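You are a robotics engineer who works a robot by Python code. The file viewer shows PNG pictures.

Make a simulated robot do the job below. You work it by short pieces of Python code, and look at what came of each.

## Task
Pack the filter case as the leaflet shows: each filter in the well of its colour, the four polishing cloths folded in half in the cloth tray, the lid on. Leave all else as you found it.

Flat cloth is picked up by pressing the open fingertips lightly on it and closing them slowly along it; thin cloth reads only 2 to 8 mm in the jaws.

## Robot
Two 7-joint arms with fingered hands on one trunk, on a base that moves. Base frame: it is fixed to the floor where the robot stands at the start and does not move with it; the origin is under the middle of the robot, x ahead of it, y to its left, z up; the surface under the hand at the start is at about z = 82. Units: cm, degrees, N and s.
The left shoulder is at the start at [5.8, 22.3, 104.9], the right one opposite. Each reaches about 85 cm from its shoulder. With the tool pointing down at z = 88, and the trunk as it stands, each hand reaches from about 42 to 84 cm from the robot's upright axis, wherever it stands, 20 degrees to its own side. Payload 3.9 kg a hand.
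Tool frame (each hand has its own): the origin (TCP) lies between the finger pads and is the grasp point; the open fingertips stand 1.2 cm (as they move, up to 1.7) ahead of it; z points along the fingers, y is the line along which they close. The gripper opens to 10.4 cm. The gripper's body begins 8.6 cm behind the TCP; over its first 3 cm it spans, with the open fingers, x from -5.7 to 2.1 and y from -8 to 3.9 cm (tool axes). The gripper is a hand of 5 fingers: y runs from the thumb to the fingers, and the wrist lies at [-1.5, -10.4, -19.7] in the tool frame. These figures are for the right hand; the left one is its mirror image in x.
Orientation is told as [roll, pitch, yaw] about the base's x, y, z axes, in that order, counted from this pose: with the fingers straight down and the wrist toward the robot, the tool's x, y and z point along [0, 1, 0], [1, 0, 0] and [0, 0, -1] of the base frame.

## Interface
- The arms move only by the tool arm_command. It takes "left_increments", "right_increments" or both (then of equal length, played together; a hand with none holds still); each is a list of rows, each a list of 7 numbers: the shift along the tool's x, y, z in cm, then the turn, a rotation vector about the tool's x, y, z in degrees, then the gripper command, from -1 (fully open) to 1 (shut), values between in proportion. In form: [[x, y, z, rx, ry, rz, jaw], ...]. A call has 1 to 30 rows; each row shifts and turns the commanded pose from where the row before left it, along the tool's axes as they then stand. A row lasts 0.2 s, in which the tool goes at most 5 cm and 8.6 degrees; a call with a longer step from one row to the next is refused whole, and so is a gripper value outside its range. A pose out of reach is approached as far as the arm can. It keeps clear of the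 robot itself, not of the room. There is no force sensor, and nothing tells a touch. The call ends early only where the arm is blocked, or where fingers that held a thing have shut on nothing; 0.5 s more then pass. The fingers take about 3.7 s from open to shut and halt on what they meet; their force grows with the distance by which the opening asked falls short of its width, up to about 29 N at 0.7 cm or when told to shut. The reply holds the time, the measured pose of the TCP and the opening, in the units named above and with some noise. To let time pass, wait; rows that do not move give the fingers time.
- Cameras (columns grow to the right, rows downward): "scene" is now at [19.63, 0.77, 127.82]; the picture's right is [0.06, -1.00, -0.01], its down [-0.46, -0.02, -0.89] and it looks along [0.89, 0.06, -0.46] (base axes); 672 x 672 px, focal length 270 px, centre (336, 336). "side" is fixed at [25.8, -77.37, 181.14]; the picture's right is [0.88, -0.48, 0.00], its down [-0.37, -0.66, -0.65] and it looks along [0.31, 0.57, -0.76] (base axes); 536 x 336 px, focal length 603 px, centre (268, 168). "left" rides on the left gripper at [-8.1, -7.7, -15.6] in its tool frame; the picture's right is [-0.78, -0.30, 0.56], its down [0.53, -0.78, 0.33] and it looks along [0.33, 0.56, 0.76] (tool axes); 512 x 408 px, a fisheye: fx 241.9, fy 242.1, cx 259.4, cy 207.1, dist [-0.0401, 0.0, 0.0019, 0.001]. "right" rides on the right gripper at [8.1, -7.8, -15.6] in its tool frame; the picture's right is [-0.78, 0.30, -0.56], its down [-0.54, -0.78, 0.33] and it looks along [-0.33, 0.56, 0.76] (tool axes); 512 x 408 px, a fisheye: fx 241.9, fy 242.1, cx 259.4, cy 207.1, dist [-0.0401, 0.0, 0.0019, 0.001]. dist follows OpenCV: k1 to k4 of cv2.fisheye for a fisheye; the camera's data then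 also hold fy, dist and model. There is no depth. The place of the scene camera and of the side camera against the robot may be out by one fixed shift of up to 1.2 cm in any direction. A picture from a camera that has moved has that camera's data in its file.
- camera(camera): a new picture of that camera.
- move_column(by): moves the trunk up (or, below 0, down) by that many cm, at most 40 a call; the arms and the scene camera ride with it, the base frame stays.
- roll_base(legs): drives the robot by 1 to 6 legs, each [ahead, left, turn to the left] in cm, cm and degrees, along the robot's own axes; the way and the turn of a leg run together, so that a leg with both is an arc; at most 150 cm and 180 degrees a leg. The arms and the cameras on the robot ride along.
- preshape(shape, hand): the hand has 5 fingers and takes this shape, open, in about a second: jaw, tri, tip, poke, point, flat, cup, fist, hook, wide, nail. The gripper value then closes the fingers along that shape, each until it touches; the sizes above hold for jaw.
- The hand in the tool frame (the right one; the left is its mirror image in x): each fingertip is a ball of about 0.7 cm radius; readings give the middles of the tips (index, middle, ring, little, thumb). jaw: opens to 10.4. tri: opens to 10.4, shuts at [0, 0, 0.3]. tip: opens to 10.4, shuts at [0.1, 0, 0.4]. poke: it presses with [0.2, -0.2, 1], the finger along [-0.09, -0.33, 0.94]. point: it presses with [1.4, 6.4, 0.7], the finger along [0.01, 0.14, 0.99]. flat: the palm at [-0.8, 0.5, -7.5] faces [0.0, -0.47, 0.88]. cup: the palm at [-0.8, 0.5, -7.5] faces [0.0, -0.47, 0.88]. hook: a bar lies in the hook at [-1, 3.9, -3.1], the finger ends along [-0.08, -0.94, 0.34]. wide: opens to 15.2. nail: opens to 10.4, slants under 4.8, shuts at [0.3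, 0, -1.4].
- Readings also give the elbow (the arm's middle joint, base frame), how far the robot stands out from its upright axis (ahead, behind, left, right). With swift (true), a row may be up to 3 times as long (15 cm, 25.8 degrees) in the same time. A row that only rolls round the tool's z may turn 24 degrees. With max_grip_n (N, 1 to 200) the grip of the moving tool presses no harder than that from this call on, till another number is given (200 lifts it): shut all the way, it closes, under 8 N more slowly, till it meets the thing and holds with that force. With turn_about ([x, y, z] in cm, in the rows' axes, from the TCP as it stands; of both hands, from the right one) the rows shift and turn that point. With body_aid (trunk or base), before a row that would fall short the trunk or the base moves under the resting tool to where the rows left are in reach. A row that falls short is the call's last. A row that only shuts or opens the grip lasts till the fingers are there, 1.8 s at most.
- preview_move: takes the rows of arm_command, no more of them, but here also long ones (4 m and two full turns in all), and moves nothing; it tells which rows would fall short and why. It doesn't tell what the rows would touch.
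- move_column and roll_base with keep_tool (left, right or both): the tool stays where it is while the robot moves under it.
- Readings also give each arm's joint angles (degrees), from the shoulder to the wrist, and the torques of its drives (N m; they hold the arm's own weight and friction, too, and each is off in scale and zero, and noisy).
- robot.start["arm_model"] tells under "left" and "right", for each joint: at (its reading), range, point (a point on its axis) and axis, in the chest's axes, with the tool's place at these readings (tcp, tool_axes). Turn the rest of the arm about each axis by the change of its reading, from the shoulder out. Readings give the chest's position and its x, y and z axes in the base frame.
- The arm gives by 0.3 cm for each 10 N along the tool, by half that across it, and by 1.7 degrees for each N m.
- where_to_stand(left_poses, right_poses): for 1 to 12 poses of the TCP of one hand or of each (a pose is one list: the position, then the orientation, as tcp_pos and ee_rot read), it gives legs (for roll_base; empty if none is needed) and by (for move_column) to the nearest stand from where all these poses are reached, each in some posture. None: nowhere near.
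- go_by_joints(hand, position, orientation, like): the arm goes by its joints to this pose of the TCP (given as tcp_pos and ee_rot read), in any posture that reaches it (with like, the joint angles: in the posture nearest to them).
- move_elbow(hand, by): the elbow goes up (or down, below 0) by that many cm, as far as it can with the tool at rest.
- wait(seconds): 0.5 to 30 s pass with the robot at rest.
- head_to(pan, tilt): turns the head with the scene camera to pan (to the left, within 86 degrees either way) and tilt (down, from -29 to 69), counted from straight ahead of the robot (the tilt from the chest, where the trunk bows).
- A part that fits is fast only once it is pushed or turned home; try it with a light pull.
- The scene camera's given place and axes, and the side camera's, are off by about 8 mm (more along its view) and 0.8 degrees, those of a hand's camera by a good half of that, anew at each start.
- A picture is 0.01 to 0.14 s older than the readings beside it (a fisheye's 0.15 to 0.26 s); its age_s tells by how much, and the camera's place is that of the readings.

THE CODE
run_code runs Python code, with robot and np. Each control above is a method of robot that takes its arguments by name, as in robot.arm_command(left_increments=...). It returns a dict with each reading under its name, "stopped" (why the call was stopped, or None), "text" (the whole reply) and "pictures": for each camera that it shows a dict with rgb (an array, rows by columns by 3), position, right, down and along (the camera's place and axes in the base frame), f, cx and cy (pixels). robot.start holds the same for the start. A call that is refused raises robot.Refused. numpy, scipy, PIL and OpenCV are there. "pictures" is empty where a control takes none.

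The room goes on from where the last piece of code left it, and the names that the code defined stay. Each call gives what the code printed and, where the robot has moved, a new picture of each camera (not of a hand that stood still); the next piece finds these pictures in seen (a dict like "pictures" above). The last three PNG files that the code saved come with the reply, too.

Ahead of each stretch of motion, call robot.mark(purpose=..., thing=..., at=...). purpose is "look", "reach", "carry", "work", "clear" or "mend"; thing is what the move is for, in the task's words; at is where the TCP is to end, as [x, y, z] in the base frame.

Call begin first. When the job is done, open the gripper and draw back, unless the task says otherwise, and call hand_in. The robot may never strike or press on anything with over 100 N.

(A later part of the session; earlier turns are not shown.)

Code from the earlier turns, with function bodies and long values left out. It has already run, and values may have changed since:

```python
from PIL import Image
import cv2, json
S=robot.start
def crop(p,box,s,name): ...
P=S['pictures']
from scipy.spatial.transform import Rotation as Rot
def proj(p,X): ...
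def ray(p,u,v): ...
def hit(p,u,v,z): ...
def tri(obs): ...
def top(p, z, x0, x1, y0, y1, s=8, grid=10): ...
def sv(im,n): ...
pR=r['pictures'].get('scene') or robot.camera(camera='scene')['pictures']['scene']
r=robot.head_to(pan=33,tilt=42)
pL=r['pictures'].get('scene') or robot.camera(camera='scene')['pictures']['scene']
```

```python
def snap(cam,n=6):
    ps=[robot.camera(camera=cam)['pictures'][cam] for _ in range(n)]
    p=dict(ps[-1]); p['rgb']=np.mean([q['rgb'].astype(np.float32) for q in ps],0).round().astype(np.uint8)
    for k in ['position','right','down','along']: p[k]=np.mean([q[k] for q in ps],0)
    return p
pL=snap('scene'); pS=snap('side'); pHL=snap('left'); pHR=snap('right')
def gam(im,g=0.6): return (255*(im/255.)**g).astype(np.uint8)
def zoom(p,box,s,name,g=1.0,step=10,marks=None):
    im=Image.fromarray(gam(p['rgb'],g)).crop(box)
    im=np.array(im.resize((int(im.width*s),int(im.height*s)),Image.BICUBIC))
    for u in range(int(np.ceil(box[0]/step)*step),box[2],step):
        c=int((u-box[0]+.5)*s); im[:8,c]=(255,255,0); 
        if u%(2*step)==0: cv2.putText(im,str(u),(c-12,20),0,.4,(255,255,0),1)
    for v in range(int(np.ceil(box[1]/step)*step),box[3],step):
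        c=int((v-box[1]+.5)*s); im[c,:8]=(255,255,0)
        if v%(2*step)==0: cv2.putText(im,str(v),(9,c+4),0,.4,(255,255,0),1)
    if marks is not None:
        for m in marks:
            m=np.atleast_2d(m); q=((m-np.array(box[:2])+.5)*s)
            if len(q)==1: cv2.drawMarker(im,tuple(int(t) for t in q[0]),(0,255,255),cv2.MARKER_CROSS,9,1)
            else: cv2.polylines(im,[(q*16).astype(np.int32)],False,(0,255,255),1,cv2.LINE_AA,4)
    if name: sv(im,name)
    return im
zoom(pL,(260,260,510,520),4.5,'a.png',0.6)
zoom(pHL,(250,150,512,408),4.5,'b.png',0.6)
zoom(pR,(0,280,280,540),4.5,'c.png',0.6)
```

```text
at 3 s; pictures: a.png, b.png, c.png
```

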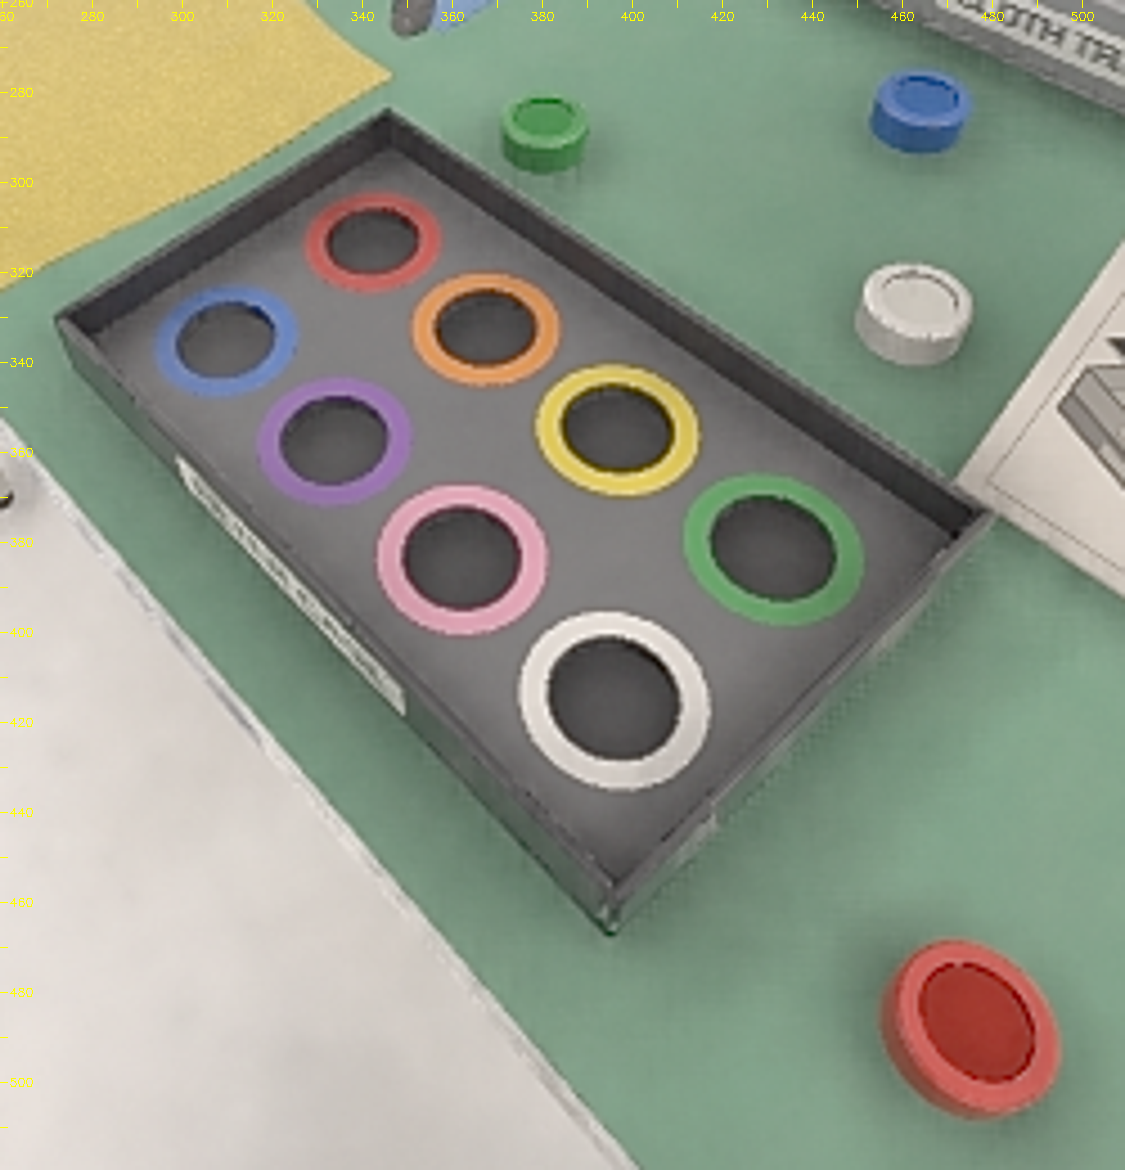

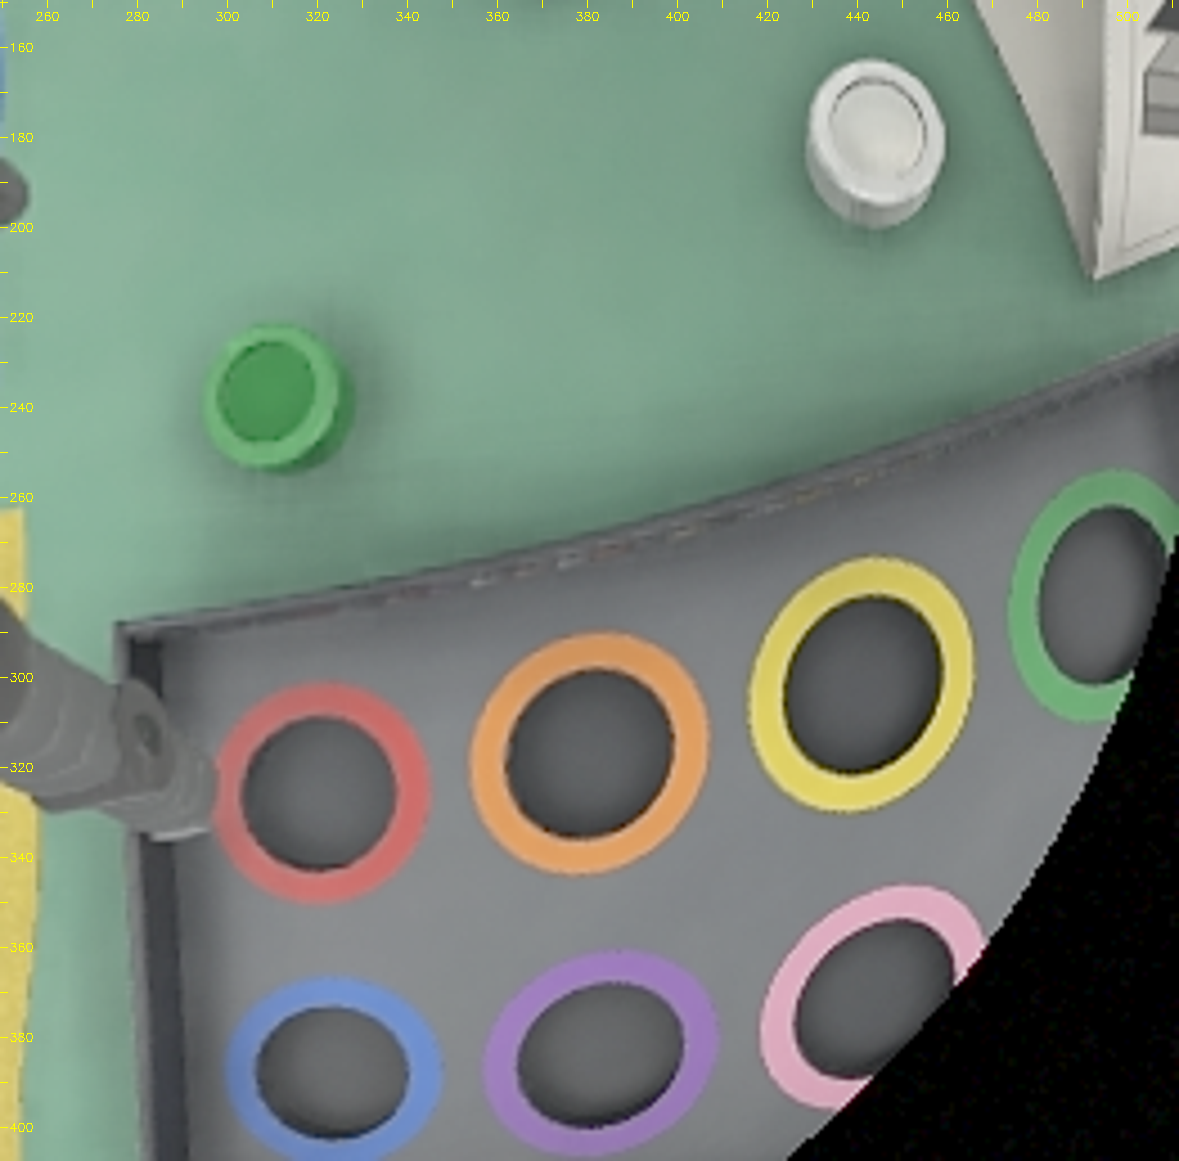

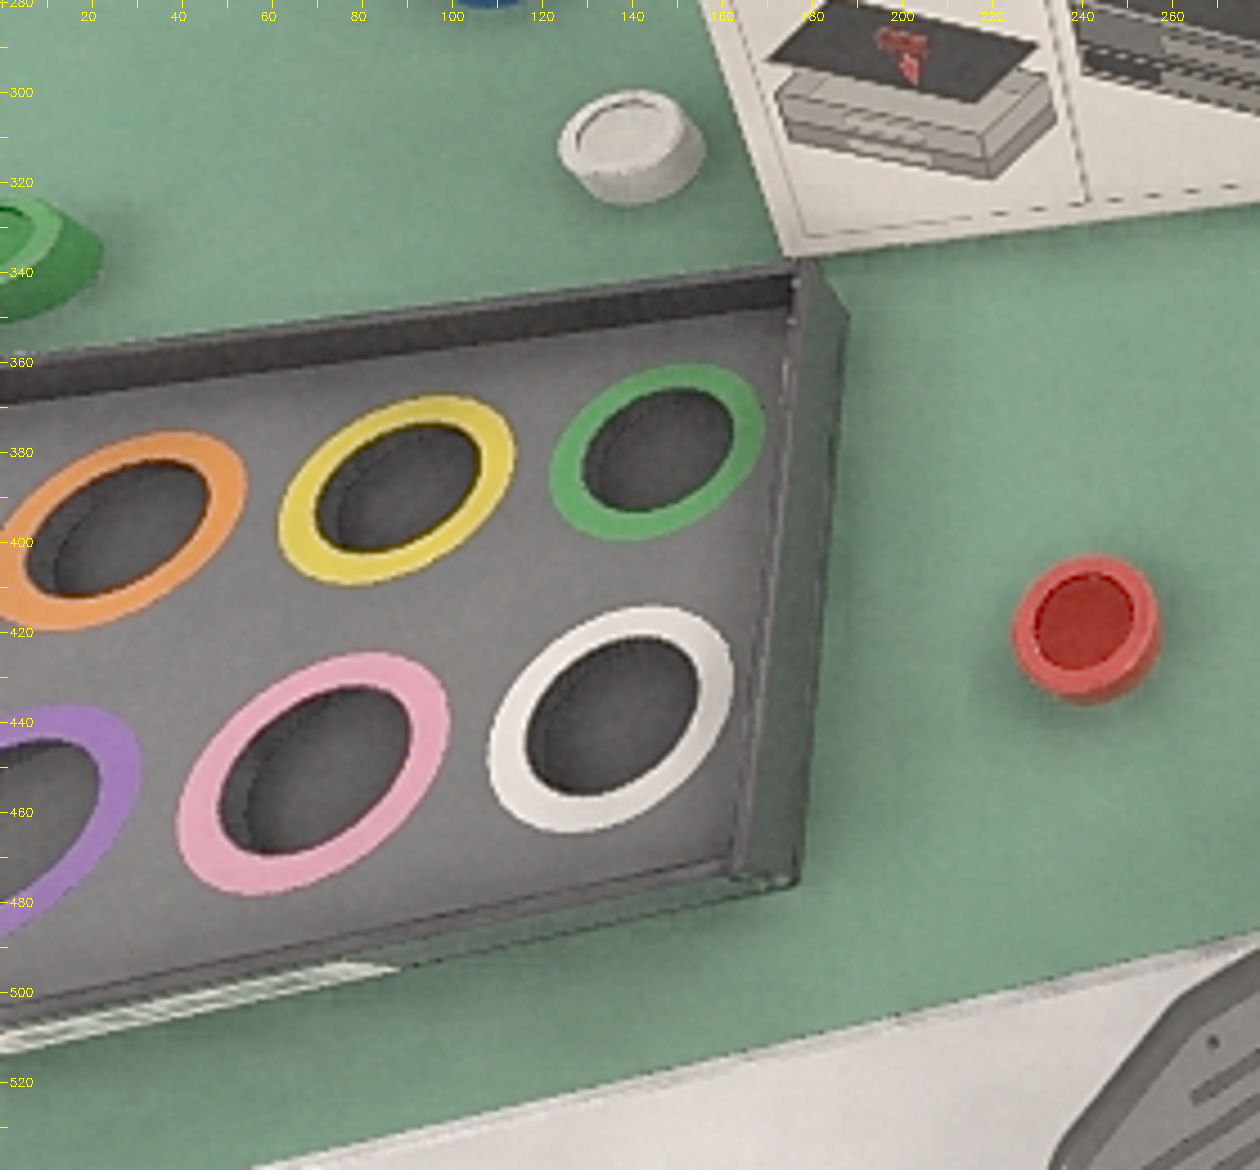

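```python
from scipy.optimize import least_squares
from scipy.ndimage import map_coordinates, gaussian_filter1d
def samp(p,X):
    uv=proj(p,X); im=p['rgb'].astype(np.float32)
    ok=(uv[...,0]>1)&(uv[...,0]<im.shape[1]-2)&(uv[...,1]>1)&(uv[...,1]<im.shape[0]-2)
    return np.stack([map_coordinates(im[...,c],[uv[...,1],uv[...,0]],order=1,mode='nearest') for c in range(3)],-1),ok
def fitcirc(p,c,r,z,w=0.6,it=4,sign=0,n=72,fixr=False):
    c=np.array(c[:2],float)
    for k in range(it):
        a=np.linspace(0,2*np.pi,n,endpoint=False); rr=np.linspace(r-w,r+w,41)
        X=np.stack([c[0]+np.outer(np.cos(a),rr),c[1]+np.outer(np.sin(a),rr),np.full((n,41),z)],-1)
        v,ok=samp(p,X); ok=ok.all(1)
        d=gaussian_filter1d(v,2,axis=1,order=1)
        g=np.linalg.norm(d,axis=-1) if sign==0 else sign*d.sum(-1)
        j=g[:,2:-2].argmax(1)+2; m=g[np.arange(n),j]
        ok&=m>0.35*np.percentile(m[ok],70)
        gm=g[np.arange(n),j-1];gp=g[np.arange(n),j+1]
        off=np.clip(0.5*(gm-gp)/(gm-2*m+gp-1e-9),-1,1)
        re=rr[j]+off*(rr[1]-rr[0])
        pts=np.stack([c[0]+np.cos(a)*re,c[1]+np.sin(a)*re],-1)[ok]
        r0=r
        s=least_squares(lambda q:np.hypot(*(pts-q[:2]).T)-(r0 if fixr else q[2]),[c[0],c[1],r],loss='cauchy',f_scale=0.04)
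        c=s.x[:2]; r=s.x[2]; w=max(w*0.7,0.3)
    return c,r,np.median(abs(s.fun)),ok.sum()
ring_px_L={'red':(342,313),'orange':(367,332),'yellow':(397,355),'green':(431,381),'blue':(310,335),'purple':(334,357),'pink':(362,383),'white':(396,414)}
p0=P['scene']
ring_px={'L':ring_px_L,
 '0':{'red':(184,484),'orange':(219,500),'yellow':(256,517),'green':(298,535),'blue':(137,536),'purple':(174,557),'pink':(217,581),'white':(265,608)},
 'R':{'orange':(26,397),'yellow':(88,388),'green':(146,379),'pink':(69,451),'white':(136,438)},
 'HL':{'red':(320,326),'orange':(381,317),'yellow':(441,301),'green':(495,282),'blue':(323,388),'purple':(383,384),'pink':(444,371)},
 'HR':{'orange':(17,139),'yellow':(30,171),'green':(50,209),'white':(10,246)},
 'S':{'red':(132,102)}}
views={'L':pL,'0':p0,'R':pR,'HL':pHL,'HR':pHR,'S':pS}
obsr={}
for v,d in ring_px.items():
    for k,px in d.items():
        c0=hit(views[v],*px,83.2)
        c,r,e,n=fitcirc(views[v],c0,2.2,83.2,sign=1)
        c2,r2,e2,n2=fitcirc(views[v],c,3.1,83.2,w=0.45)
        obsr[v,k]=(c,r,c2,r2)
        print(v,k,c.round(2),round(r,3),round(e,3),n,'|',c2.round(2),round(r2,3),round(e2,3),n2)
```

```text
L red [48.21 29.22] 2.224 0.027 72 | [48.24 29.22] 3.191 0.036 72
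L orange [46.04 22.08] 2.244 0.022 72 | [46.02 22.07] 3.171 0.025 72
L yellow [43.86 14.92] 2.256 0.022 72 | [43.85 14.91] 3.178 0.021 72
L green [41.66  7.75] 2.247 0.02 72 | [41.67  7.75] 3.178 0.022 72
L blue [40.04 31.82] 2.242 0.029 72 | [40.05 31.79] 3.187 0.032 72
L purple [37.82 24.63] 2.239 0.017 72 | [37.85 24.63] 3.175 0.02 72
L pink [35.65 17.47] 2.267 0.02 72 | [35.66 17.46] 3.178 0.018 72
L white [33.46 10.29] 2.268 0.018 72 | [33.47 10.29] 3.184 0.016 72
0 red [47.98 29.71] 2.225 0.021 72 | [48.   29.71] 3.191 0.035 72
0 orange [45.8  22.57] 2.236 0.017 72 | [45.8  22.57] 3.159 0.019 72
0 yellow [43.62 15.44] 2.257 0.018 72 | [43.61 15.43] 3.168 0.018 72
0 green [41.42  8.31] 2.236 0.015 72 | [41.42  8.3 ] 3.155 0.016 72
0 blue [39.81 32.25] 2.248 0.022 72 | [39.83 32.25] 3.168 0.029 72
0 purple [37.62 25.1 ] 2.244 0.016 72 | [37.63 25.11] 3.156 0.02 72
0 pink [35.43 17.97] 2.269 0.013 72 | [35.43 17.96] 3.162 0.017 72
0 white [33.23 10.82] 2.269 0.011 72 | [33.24 10.82] 3.171 0.015 72
R orange [47.14 23.18] 2.28 0.013 72 | [47.15 23.17] 3.207 0.017 56
R yellow [44.87 15.95] 2.279 0.012 72 | [44.88 15.96] 3.207 0.015 72
R green [42.61  8.75] 2.265 0.018 72 | [42.62  8.75] 3.199 0.02 72
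R pink [36.63 18.55] 2.298 0.015 72 | [36.63 18.55] 3.21 0.012 72
R white [34.38 11.33] 2.289 0.012 72 | [34.37 11.34] 3.207 0.016 72
HL red [47.8  28.96] 2.27 0.016 72 | [47.8  28.97] 3.193 0.016 72
HL orange [45.55 21.77] 2.279 0.013 72 | [45.55 21.78] 3.186 0.015 72
HL yellow [43.31 14.6 ] 2.284 0.01 72 | [43.31 14.6 ] 3.183 0.011 72
HL green [41.07  7.45] 2.262 0.014 54 | [41.06  7.44] 3.162 0.016 48
HL blue [39.54 31.53] 2.268 0.015 72 | [39.52 31.55] 3.193 0.018 57
HL purple [37.29 24.35] 2.273 0.013 72 | [37.28 24.35] 3.177 0.015 61
HL pink [35.05 17.18] 2.29 0.015 55 | [35.05 17.18] 3.18 0.016 51
HR orange [46.04 22.96] 2.246 0.033 50 | [46.07 22.95] 3.238 0.036 50
HR yellow [43.81 15.68] 2.23 0.021 72 | [43.82 15.7 ] 3.256 0.017 72
HR green [41.58  8.43] 2.244 0.02 72 | [41.59  8.45] 3.233 0.023 72
HR white [33.2  10.98] 2.262 0.016 50 | [33.19 10.99] 3.268 0.014 46
S red [48.1  29.89] 2.17 0.031 56 | [47.94 29.93] 3.283 0.07 61
at 3 s; pictures: none, as the robot has not moved
```

```python
zoom(pS,(55,0,305,170),5,'a.png',0.7)
zoom(pS,(230,40,470,336),4.2,'b.png',0.6)
zoom(pHL,(170,0,512,230),4,'c.png',0.7)
```

```text
at 3 s; pictures: a.png, b.png, c.png
```

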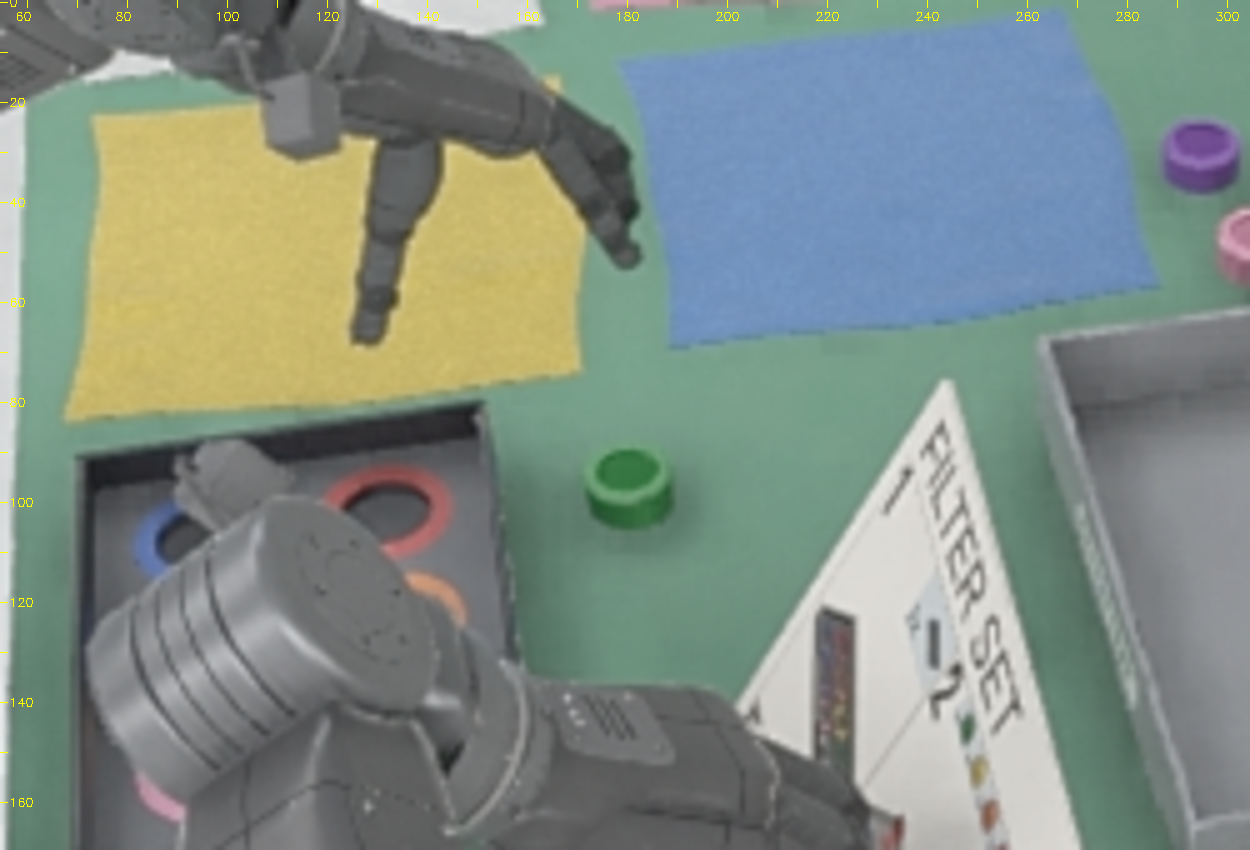

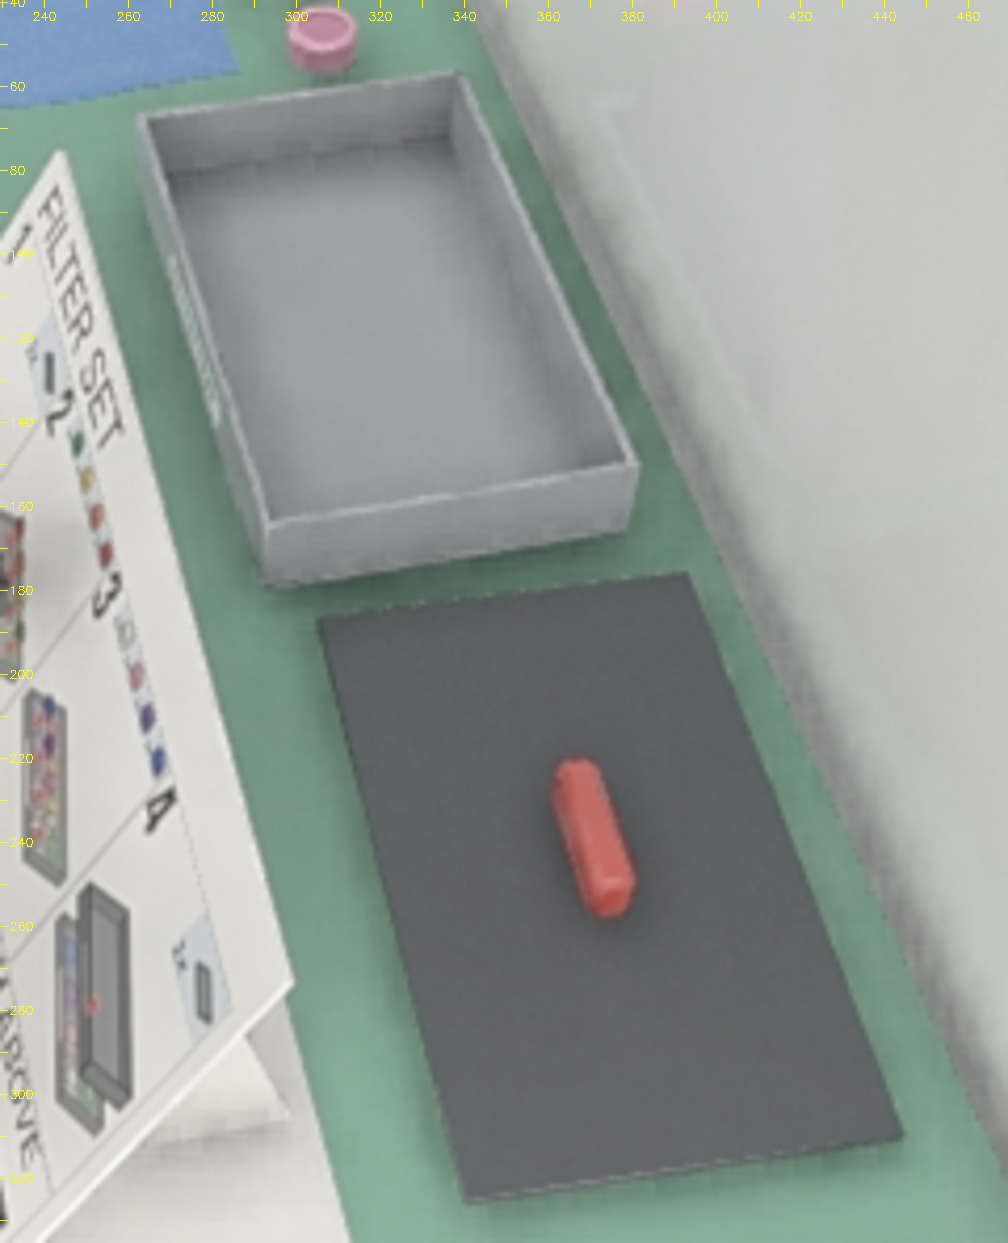

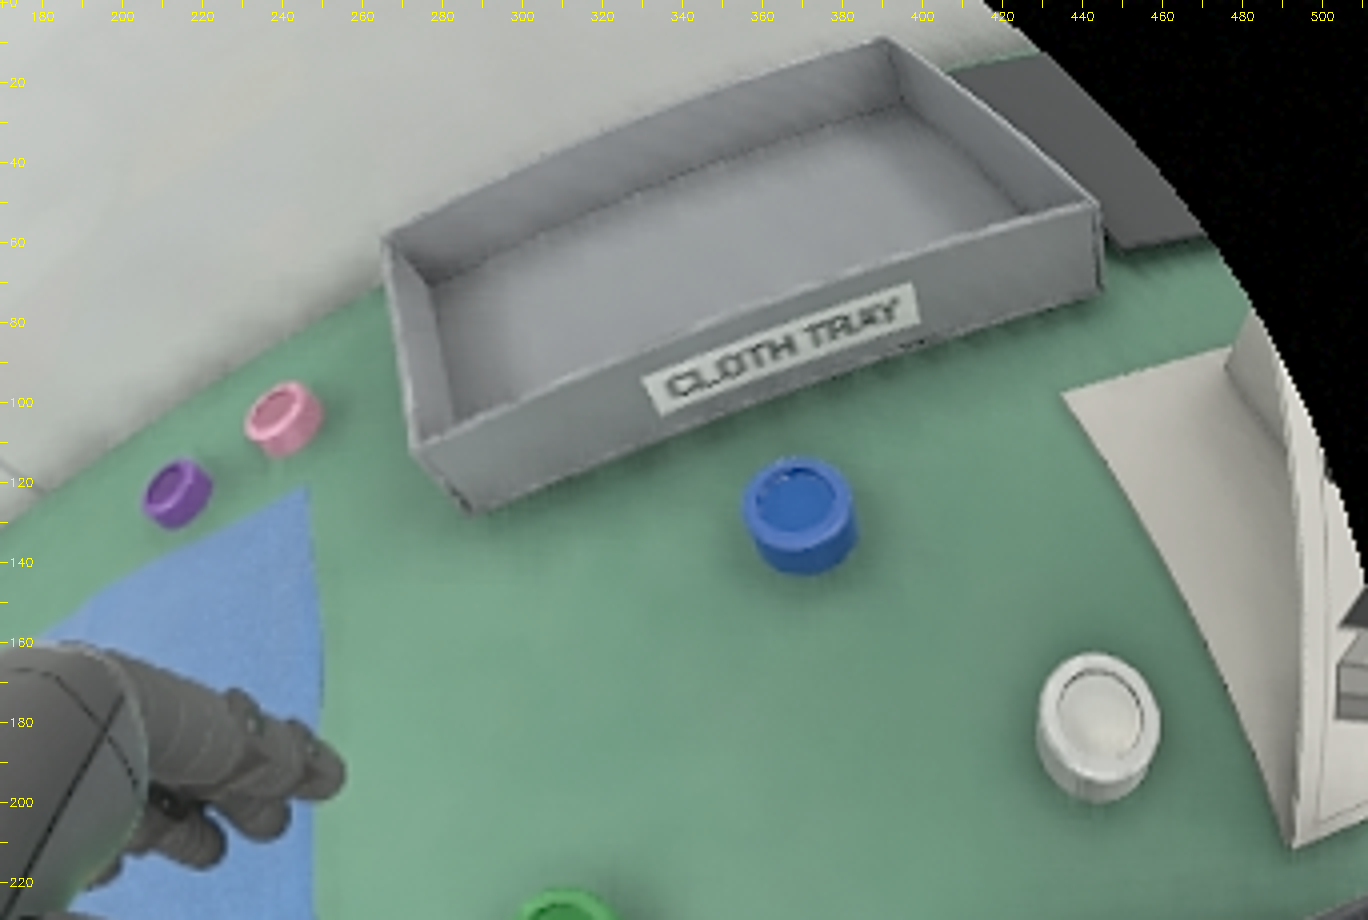

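```python
zoom(pL,(200,160,500,340),4.5,'a.png',0.8)
zoom(p0,(20,310,380,570),3.8,'b.png',0.8)
zoom(pHR,(0,0,300,408),3,'c.png',0.7)
```

```text
at 3 s; pictures: a.png, b.png, c.png
```

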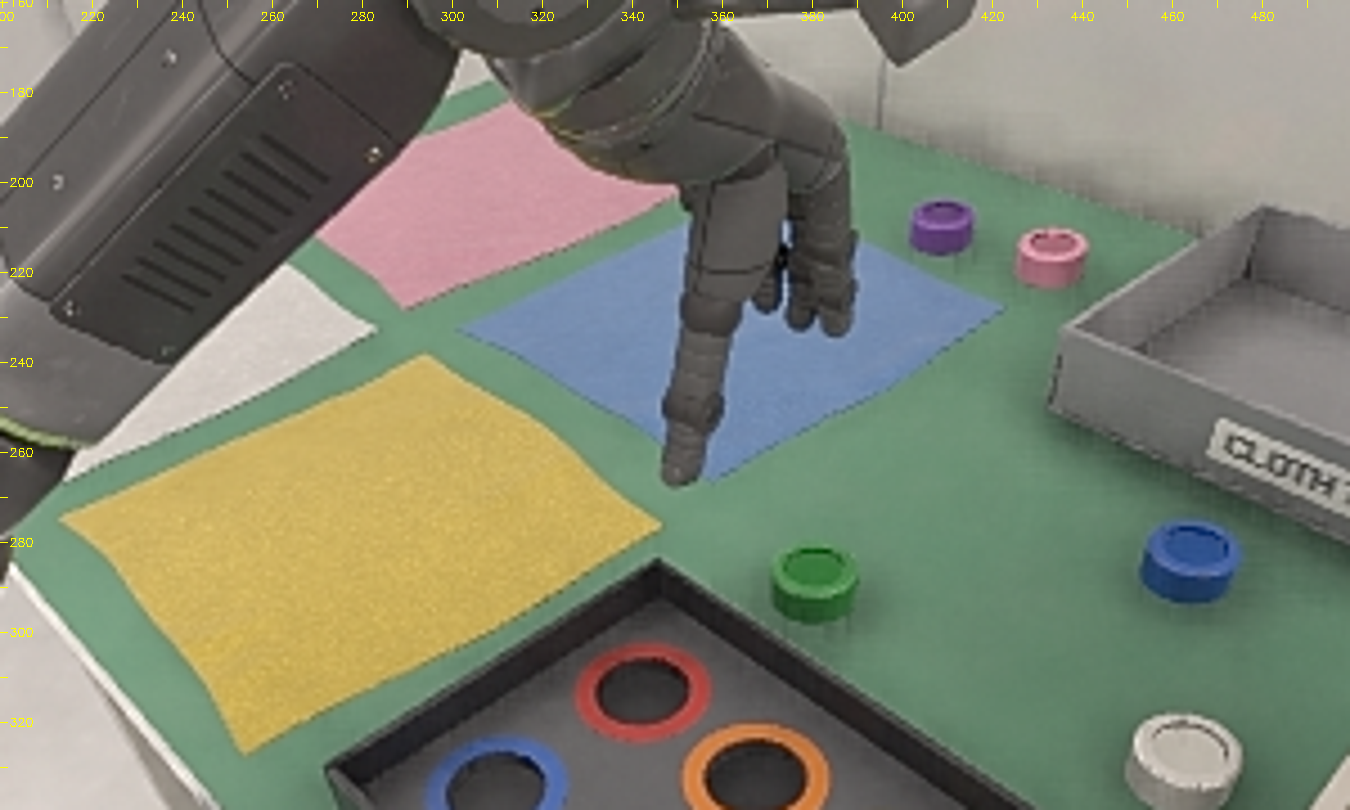

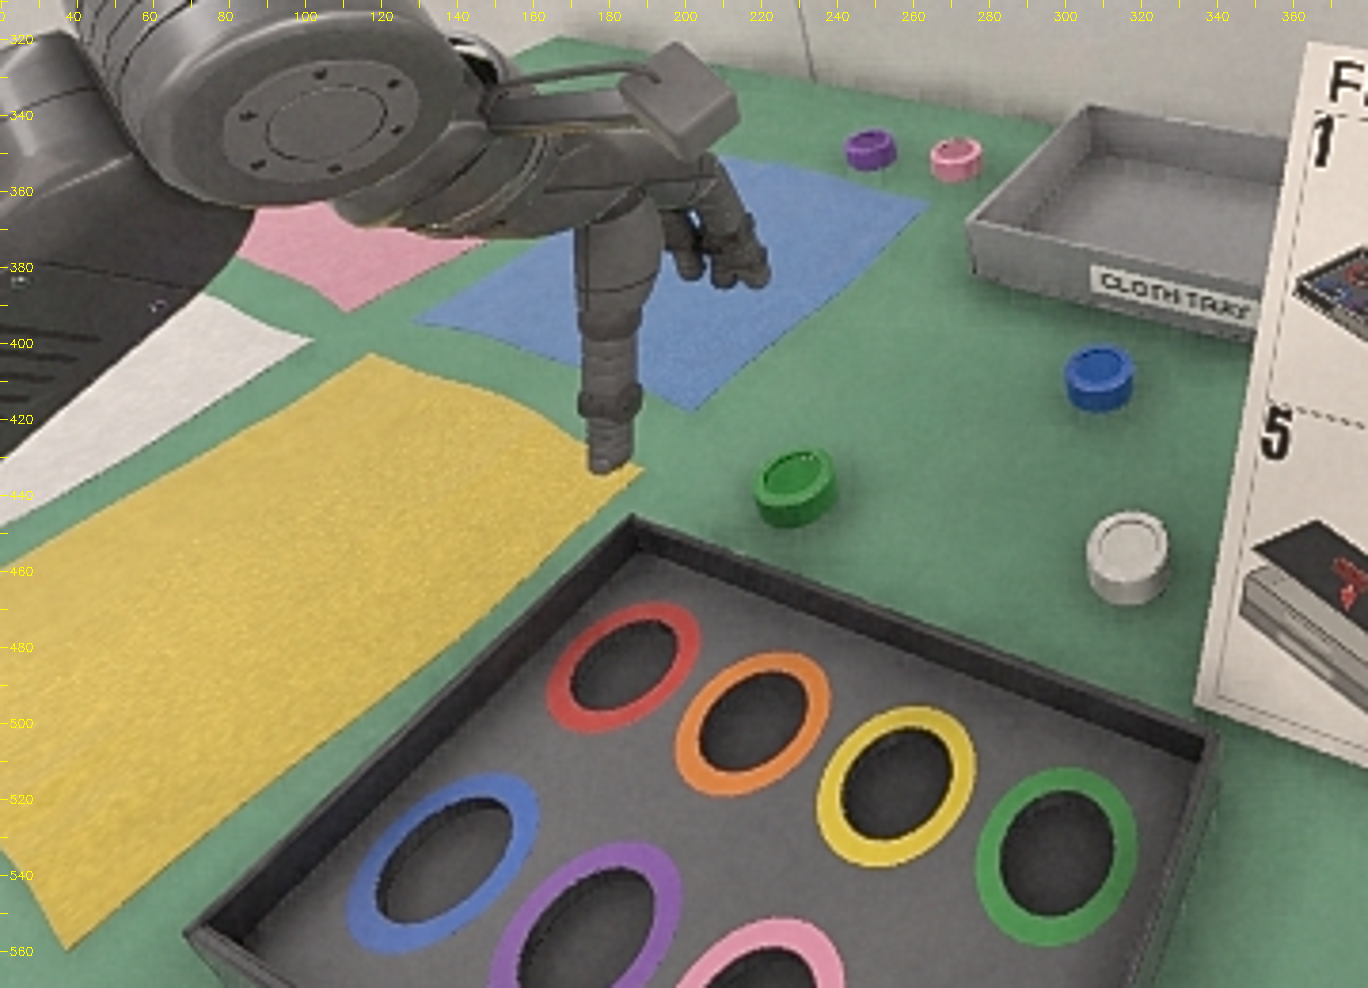

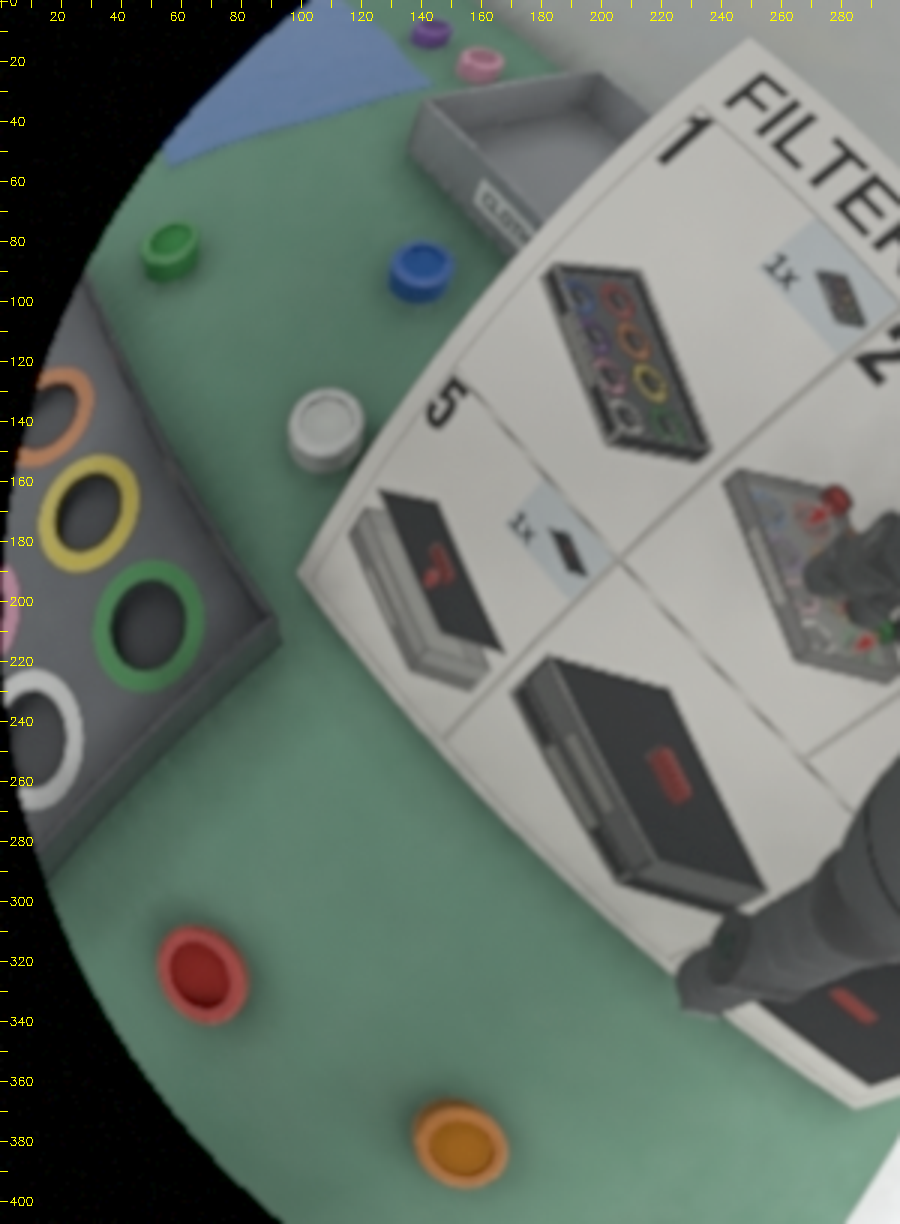

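```python
def Z(box,s): return lambda a,b:(box[0]+a/s-.5,box[1]+b/s-.5)
zS1=Z((55,0),5); zS2=Z((230,40),4.2); zHL=Z((170,0),4); zL=Z((200,160),4.5); z0=Z((20,310),3.8); zHR=Z((0,0),3)
zL2=Z((260,260),4.5); zHL2=Z((250,150),4.5); zR2=Z((0,280),4.5); zR=Z((90,90),3.6); z02=Z((320,300),3.5)
F={
 'yFR':{'S':zS1(66,421),'L':zL(245,754),'0':z0(68,950)},
 'yFL':{'S':zS1(92,116),'L':zL(58,519)},
 'yBR':{'S':zS1(582,372),'L':zL(663,525),'0':z0(645,468),'HL':zHL2(22,510)},
 'yBL':{'S':zS1(559,76),'L':zL(425,353),'0':z0(372,353)},
 'bFR':{'S':zS1(669,348),'L':zL(711,482),'0':z0(695,411),'HR':zHR(169,168)},
 'bFL':{'S':zS1(618,61),'L':zL(457,329),'0':z0(411,321)},
 'bBR':{'S':zS1(1160,286),'L':zL(1006,308),'0':z0(931,203),'HL':zHL(306,485),'HR':zHR(431,83)},
 'wBR':{'S':zS1(546,24),'L':zL(378,328),'0':z0(315,340)},
 'pFR':{'S':zS1(590,10),'L':zL(404,309),'0':z0(347,312)},
 'trFL':{'S':zS2(138,116),'L':zL(1060,328),'0':z0(967,222),'HL':zHL(410,447),'HR':zHR(425,99)},
 'trBL':{'S':zS2(460,71),'L':zL(1265,205),'0':z0(1088,105),'HL':zHL(381,237),'HR':zHR(601,72)},
 'trFR':{'S':zS2(266,524),'HL':zHL(1100,204)},
 'trBR':{'S':zS2(640,463),'HL':zHL(884,37)},
 'lidFL':{'S':zS2(317,620),'HL':zHL(1124,247)},
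 'cBL':{'S':zS1(485,402),'L':zL(658,558),'0':z0(632,513),'HL':zHL2(114,622)},
 'cFL':{'S':zS1(76,458),'L':zL(324,767),'0':z0(185,932)},
 'cBR':{'L':zL2(994,513),'0':z0(1222,735),'R':zR2(808,260),'HR':zHR(275,617)},
 'lfTL':{'S':zS1(945,378),'0':z0(1308,42),'R':zR(30,62),'HR':zHR(749,37)},
 'lfBL':{'0':z0(1196,705),'R':zR2(785,257),'HR':zHR(297,573),'HL':zHL2(1096,279),'L':zL2(958,480)},
 'lfBR':{'0':z02(1193,1099),'R':zR(1140,790),'HR':zHR(857,1109)},
 'lfTR':{'S':zS2(293,984)},
}
del F['lfTR']
fil={ # top centres
 'green':{'S':zS1(629,470),'L':zL(814,566),'0':z0(795,474),'HL':zHL2(268,391),'HR':zHR(173,240)},
 'blue':{'L':zL(1193,544),'0':z0(1100,365),'HL':zHL(797,498),'HR':zHR(422,261)},
 'white':{'L':zL2(918,294),'0':z0(1130,538),'HL':zHL2(878,127),'HR':zHR(326,420),'R':zR2(622,126)},
 'purple':{'S':zS1(1201,143),'L':zL(943,211),'0':z0(869,139),'HL':zHL(171,484)},
 'pink':{'S':zS2(323,26),'L':zL(1053,242),'0':z0(956,149),'HL':zHL(279,407)},
 'red':{'L':zL2(977,1022),'R':zR2(1084,621),'HR':zHR(200,975)},
 'orange':{'R':(331.5,387),'HR':zHR(461,1148),'L':(611,580)},
}
for k,d in fil.items(): F['f_'+k]=d
for (v,k),(c,r,c2,r2) in obsr.items():
    F.setdefault('w_'+k,{})[v]=tuple(proj(views[v],[*(c+c2)/2,83.2]))
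R0=np.array([[0,1,0],[1,0,0],[0,0,-1]],float).T
def Rof(e): return Rot.from_euler('xyz',e,degrees=True).as_matrix()@R0
def eof(R): return Rot.from_matrix(R@R0.T).as_euler('xyz',degrees=True)
def tips(r,h): return np.array(r[h+'_tcp_pos'])+np.array(r[h+'_fingertips'])@Rof(r[h+'_ee_rot']).T
tl=tips(S,'left'); tr_=tips(S,'right')
K=[(tl[4],'S',zS1(368,328)),(tl[0],'S',zS1(627,255)),(tl[4],'L',zL(680,469)),(tl[0],'L',zL(836,321)),(tl[1],'L',zL(800,315)),
   (tl[0],'HL',zHL(322,774)),(tl[1],'HL',zHL(267,816)),(tl[2],'HL',zHL(203,845)),(tl[4],'0',z0(606,455)),(tl[0],'0',z0(755,272)),
   (tr_[4],'R',zR(720,576)),(tr_[4],'HR',zHR(708,982)),(tr_[4],'0',z02(630,632)),(tr_[0],'HR',zHR(830,574))]
camof={'L':'scene','0':'scene','R':'scene','S':'side','HL':'left','HR':'right'}
def corr(p,q):
    # q: shift (camera axes), rotvec deg (camera axes), optional base shift
    p=dict(p); M=np.stack([p['right'],p['down'],p['along']],1)
    u,_,vt=np.linalg.svd(M); M=u@vt
    p['position']=p['position']+M@q[:3]+(q[6:9] if len(q)>6 else 0)
    M=M@Rot.from_rotvec(q[3:6],degrees=True).as_matrix()
    p['right'],p['down'],p['along']=M.T
    return p
for X,v,uv in K: print(v,np.round(proj(views[v],X)-uv,1))
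names=list(F)
X0=np.array([tri([(views[v],*uv) for v,uv in F[n].items()])[0] for n in names])
def unpack(x): return {'scene':x[:9],'side':x[9:15],'left':x[15:21],'right':x[21:27]},x[27:].reshape(-1,3)
def res(x):
    C,X=unpack(x); V={v:corr(views[v],C[camof[v]]) for v in views}; o=[]
    for n,Xi in zip(names,X):
        for v,uv in F[n].items(): o+=list((proj(V[v],Xi)-uv)/(0.25 if n[:2]=='w_' else 0.6))
    for Xi,v,uv in K: o+=list((proj(V[v],Xi)-uv)/1.2)
    o+=list(C['scene']/[.5,.5,.8,.6,.6,.6,.5,.5,.5])+list(C['side']/[.8,.8,1,.6,.6,.6])+list(C['left']/.35)+list(C['right']/.35)
    for grp,sg in ((['yFR','yFL','yBR','yBL','bFR','bFL','bBR','wBR','pFR'],.08),([n for n in names if n[:2]=='w_'],.02),([n for n in names if n[:2]=='f_'],.04),(['trFL','trBL','trFR','trBR'],.03),(['cBL','cFL','cBR'],.03)):
        z=X[[names.index(n) for n in grp],2]; o+=list((z-z.mean())/sg)
    return np.array(o)
s=least_squares(res,np.r_[np.zeros(27),X0.ravel()],loss='soft_l1')
CAL,X=unpack(s.x); print(s.cost,len(s.fun))
for k,v in CAL.items(): print(k,v.round(2))
V={v:corr(views[v],CAL[camof[v]]) for v in views}
W=dict(zip(names,X))
for n in names: print(n,W[n].round(2),[ (v,np.round(proj(V[v],W[n])-uv,1).tolist()) for v,uv in F[n].items()])
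for Xi,v,uv in K: print(v,np.round(proj(V[v],Xi)-uv,1))
```

```text
S [1.7 2.2]
S [0.8 2. ]
L [2. 0.]
L [1.2 0.5]
L [1.4 0.5]
HL [-1.1 -0.5]
HL [-0.2 -1. ]
HL [ 0.2 -1.1]
0 [ 6.4 -1.1]
0 [4.  1.1]
R [4.4 3.5]
HR [-4.5 -4.8]
0 [-3.2 -4.4]
HR [-5.9  3.8]
36.001137193811275 346
scene [ 0.57  0.23  0.54  0.56  0.2  -0.1  -0.03  0.41 -0.25]
side [ 0.14 -0.01  0.65 -0.1   0.03  0.1 ]
left [-0.03 -0.1   0.43  0.   -0.01 -0.31]
right [-0.3   0.09  0.99 -0.25 -0.35  0.23]
yFR [37.12 44.   82.28] [('S', [-0.2, 0.1]), ('L', [-0.2, 0.2]), ('0', [0.0, -0.2])]
yFL [45.67 67.45 82.28] [('S', [-0.0, 0.2]), ('L', [-0.1, -0.2])]
yBR [60.6  35.18 82.29] [('S', [-0.2, -0.0]), ('L', [0.0, 0.1]), ('0', [-0.2, 0.3]), ('HL', [-0.0, -0.5])]
yBL [69.24 58.55 82.29] [('S', [0.2, 0.1]), ('L', [0.0, 0.0]), ('0', [-0.2, -0.0])]
bFR [65.17 34.7  82.28] [('S', [0.1, 0.1]), ('L', [0.5, -0.1]), ('0', [-0.5, 0.1]), ('HR', [-0.0, 0.0])]
bFL [72.58 58.43 82.27] [('S', [-0.2, -0.1]), ('L', [0.1, 0.0]), ('0', [0.0, -0.1])]
bBR [89.04 27.17 82.28] [('S', [-0.3, -0.3]), ('L', [-0.2, -0.2]), ('0', [-0.0, -0.1]), ('HL', [0.1, 0.1]), ('HR', [0.8, 0.7])]
wBR [70.44 63.53 82.27] [('S', [-0.1, 0.1]), ('L', [0.2, 0.2]), ('0', [-0.1, -0.4])]
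pFR [73.2  63.57 82.28] [('S', [0.1, -0.0]), ('L', [-0.0, 0.0]), ('0', [-0.0, 0.1])]
trFL [78.88 20.92 87.53] [('S', [0.5, -0.2]), ('L', [0.6, -0.4]), ('0', [-0.2, -0.6]), ('HL', [0.5, 1.1]), ('HR', [-0.6, 0.0])]
trBL [96.78 15.32 87.53] [('S', [0.0, 0.3]), ('L', [-0.5, -0.9]), ('0', [-0.2, -0.1]), ('HL', [0.5, -0.2]), ('HR', [-0.0, -0.1])]
trFR [69.51 -9.01 87.54] [('S', [0.0, 0.5]), ('HL', [-0.3, 0.2])]
trBR [ 87.86 -14.41  87.53] [('S', [-0.1, -0.1]), ('HL', [0.0, -0.5])]
lidFL [ 70.71 -12.25  83.1 ] [('S', [0.1, -0.1]), ('HL', [0.1, 0.1])]
cBL [54.59 31.53 85.8 ] [('S', [-0.0, -0.5]), ('L', [0.3, -0.2]), ('0', [-0.1, 0.1]), ('HL', [0.1, 0.1])]
cFL [36.46 37.04 85.81] [('S', [0.0, -0.3]), ('L', [0.1, -0.0]), ('0', [0.0, 0.1])]
cBR [45.26  1.77 85.81] [('L', [-0.0, -0.1]), ('0', [-0.6, -0.3]), ('R', [0.3, 0.4]), ('HR', [0.3, 0.2])]
lfTL [ 62.83  -1.45 108.52] [('S', [-0.0, -0.1]), ('0', [0.1, -0.3]), ('R', [-0.0, 0.1]), ('HR', [-0.1, 0.1])]
lfBL [48.45  3.   82.73] [('0', [-0.2, -0.5]), ('R', [0.2, -0.2]), ('HR', [0.2, 0.3]), ('HL', [0.1, 0.2]), ('L', [-0.4, -0.0])]
lfBR [ 36.03 -36.74  82.83] [('0', [-0.1, 0.1]), ('R', [0.3, -0.3]), ('HR', [-0.1, -0.0])]
f_green [59.06 25.42 84.18] [('S', [-0.3, 0.2]), ('L', [0.4, 0.1]), ('0', [-0.2, -0.3]), ('HL', [-0.0, -0.3]), ('HR', [-0.8, -0.1])]
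f_blue [68.37 10.21 84.19] [('L', [0.4, 0.2]), ('0', [-0.2, 0.1]), ('HL', [-0.3, 0.4]), ('HR', [0.4, 0.1])]
f_white [55.56  6.76 84.19] [('L', [0.4, 0.4]), ('0', [-0.2, 1.1]), ('HL', [0.0, -0.4]), ('HR', [0.4, -0.5]), ('R', [-0.5, 0.7])]
f_purple [95.63 34.2  84.19] [('S', [-0.0, -0.1]), ('L', [0.4, 0.4]), ('0', [0.4, 0.4]), ('HL', [-0.9, 0.1])]
f_pink [94.39 26.27 84.18] [('S', [-0.1, 0.3]), ('L', [0.4, -0.0]), ('0', [0.3, 0.2]), ('HL', [-1.1, 0.2])]
f_red [29.95 -2.14 84.18] [('L', [0.0, -0.3]), ('R', [0.1, -0.1]), ('HR', [-0.2, 0.4])]
f_orange [ 28.23 -15.35  84.18] [('R', [-0.7, -0.9]), ('HR', [0.1, -0.1]), ('L', [-0.2, 0.6])]
w_red [48.11 28.63 83.87] [('L', [-0.1, 0.0]), ('0', [0.0, 0.0]), ('HL', [0.0, -0.0]), ('S', [0.1, -0.0])]
w_orange [45.97 21.68 83.86] [('L', [0.0, -0.0]), ('0', [0.1, 0.0]), ('R', [-0.1, 0.0]), ('HL', [0.0, -0.1]), ('HR', [-0.1, 0.1])]
w_yellow [43.82 14.73 83.86] [('L', [-0.0, -0.0]), ('0', [0.1, 0.0]), ('R', [0.0, -0.0]), ('HL', [0.0, 0.0]), ('HR', [-0.1, -0.1])]
w_green [41.66  7.8  83.86] [('L', [-0.1, -0.1]), ('0', [0.1, -0.0]), ('R', [0.1, -0.0]), ('HL', [0.1, 0.1]), ('HR', [-0.1, -0.1])]
w_blue [40.12 31.08 83.87] [('L', [0.0, 0.1]), ('0', [-0.1, 0.0]), ('HL', [-0.0, -0.1])]
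w_purple [37.97 24.13 83.87] [('L', [0.0, -0.0]), ('0', [-0.0, 0.0]), ('HL', [-0.0, -0.0])]
w_pink [35.82 17.19 83.86] [('L', [-0.0, -0.0]), ('0', [0.0, -0.0]), ('R', [-0.0, 0.0]), ('HL', [0.0, 0.0])]
w_white [33.67 10.26 83.87] [('L', [-0.1, -0.0]), ('0', [0.0, 0.0]), ('R', [0.0, 0.0]), ('HR', [0.1, -0.1])]
S [-0.2  0.9]
S [-0.8  0.5]
L [ 0.1 -0.1]
L [-0.2  0.5]
L [-0.   0.5]
HL [-0.9  0.3]
HL [-0.2 -0.1]
HL [-0.2 -0.2]
0 [1.  0.2]
0 [0.3 1.9]
R [ 1.1 -0. ]
HR [ 0.2 -0.4]
0 [-1.7 -2.3]
HR [-0.5  1. ]
at 3 s; pictures: none, as the robot has not moved
```

```python
TH=-np.degrees(np.arctan2(*(W['w_red']+W['w_blue']-W['w_green']-W['w_white'])[:2]))
print('table yaw',TH)
RT=Rot.from_euler('z',TH,degrees=True).as_matrix()
def T2B(p): return np.asarray(p,float)@RT.T
def B2T(p): return np.asarray(p,float)@RT
for n in names: print(n,B2T(W[n]).round(2))
for v,k in [('L','red'),('R','red'),('R','orange'),('HL','green'),('HL','white'),('HL','blue'),('HR','red')]:
    a=fitcirc(V[v],W['f_'+k],1.3,84.18,w=.3); b=fitcirc(V[v],W['f_'+k],1.9,84.18,w=.25)
    print(v,k,a[0].round(2),round(a[1],2),round(a[2],3),b[0].round(2),round(b[1],2),round(b[2],3))
c=hit(V['R'],425,386,84.18); a=fitcirc(V['R'],c,1.3,84.18,w=.3); print('yellow',c,a); W['f_yellow']=np.r_[a[0],84.18]
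print(B2T(W['f_yellow']))
for v in ['HL','L']: print(fitcirc(V[v],W['w_orange'],2.2,83.86,sign=1))
def circ(c,r,z): 
    a=np.linspace(0,2*np.pi,50); return np.stack([c[0]+r*np.cos(a),c[1]+r*np.sin(a),np.full(50,z)],-1)
p=V['R']
zoom(p,(0,350,130,490),8,'a.png',0.45,marks=[proj(p,circ(W['w_pink'],2.22,82.86)[5:20]),proj(p,circ(W['w_orange'],2.22,82.86)[5:20])])
p=V['L']
zoom(p,(360,265,490,350),9,'b.png',0.7,marks=[proj(p,circ(W['f_'+k],1.92,z)) for k in ['green','blue','white'] for z in [82.15,84.18]])
```

```text
table yaw -17.19948320435676
yFR [22.45 53.01 82.28]
yFL [23.68 77.94 82.28]
yBR [47.48 51.53 82.29]
yBL [48.83 76.41 82.29]
bFR [52.   52.41 82.28]
bFL [52.06 77.28 82.27]
bBR [77.03 52.29 82.28]
wBR [48.5  81.52 82.27]
pFR [51.13 82.37 82.28]
trFL [69.17 43.31 87.53]
trBL [87.92 43.26 87.53]
trFR [69.07 11.95 87.54]
trBR [88.19 12.21 87.53]
lidFL [71.17  9.21 83.1 ]
cBL [42.83 46.27 85.8 ]
cFL [23.88 46.17 85.81]
cBR [42.71 15.08 85.81]
lfTL [ 60.44  17.2  108.52]
lfBL [45.39 17.19 82.73]
lfBR [ 45.28 -24.44  82.83]
f_green [48.9  41.75 84.18]
f_blue [62.29 29.97 84.19]
f_white [51.08 22.89 84.19]
f_purple [81.24 60.94 84.19]
f_pink [82.41 53.01 84.18]
f_red [29.24  6.81 84.18]
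f_orange [31.51 -6.32 84.18]
w_red [37.49 41.58 83.87]
w_orange [37.5  34.3  83.86]
w_yellow [37.5  27.03 83.86]
w_green [37.49 19.77 83.86]
w_blue [29.14 41.55 83.87]
w_purple [29.13 34.28 83.87]
w_pink [29.14 27.02 83.86]
w_white [29.13 19.76 83.87]
L red [29.95 -2.13] 1.47 0.013 [29.89 -2.15] 2.07 0.031
R red [29.96 -2.13] 1.47 0.018 [29.88 -2.15] 2.07 0.023
R orange [ 28.21 -15.41] 1.48 0.02 [ 28.14 -15.38] 2.07 0.026
HL green [59.03 25.49] 1.49 0.023 [58.68 25.36] 1.83 0.051
HL white [55.55  6.84] 1.45 0.03 [55.45  6.84] 2.06 0.017
HL blue [68.42 10.23] 1.5 0.024 [68.29 10.24] 2.09 0.027
HR red [29.98 -2.14] 1.46 0.018 [29.99 -2.2 ] 2.09 0.02
yellow [ 21.45048663 -28.43834198  84.18      ] (array([ 21.60538633, -28.62015572]), np.float64(1.4626765574663159), np.float64(0.01620792855109543), np.int64(72))
[ 29.10217953 -20.95159131  84.18      ]
(array([45.95738281, 21.67952284]), np.float64(2.2034315255364842), np.float64(0.011339101295308351), np.int64(72))
(array([45.96579466, 21.68448427]), np.float64(2.189045038244023), np.float64(0.024645089494498063), np.int64(72))
at 3 s; pictures: a.png, b.png
```

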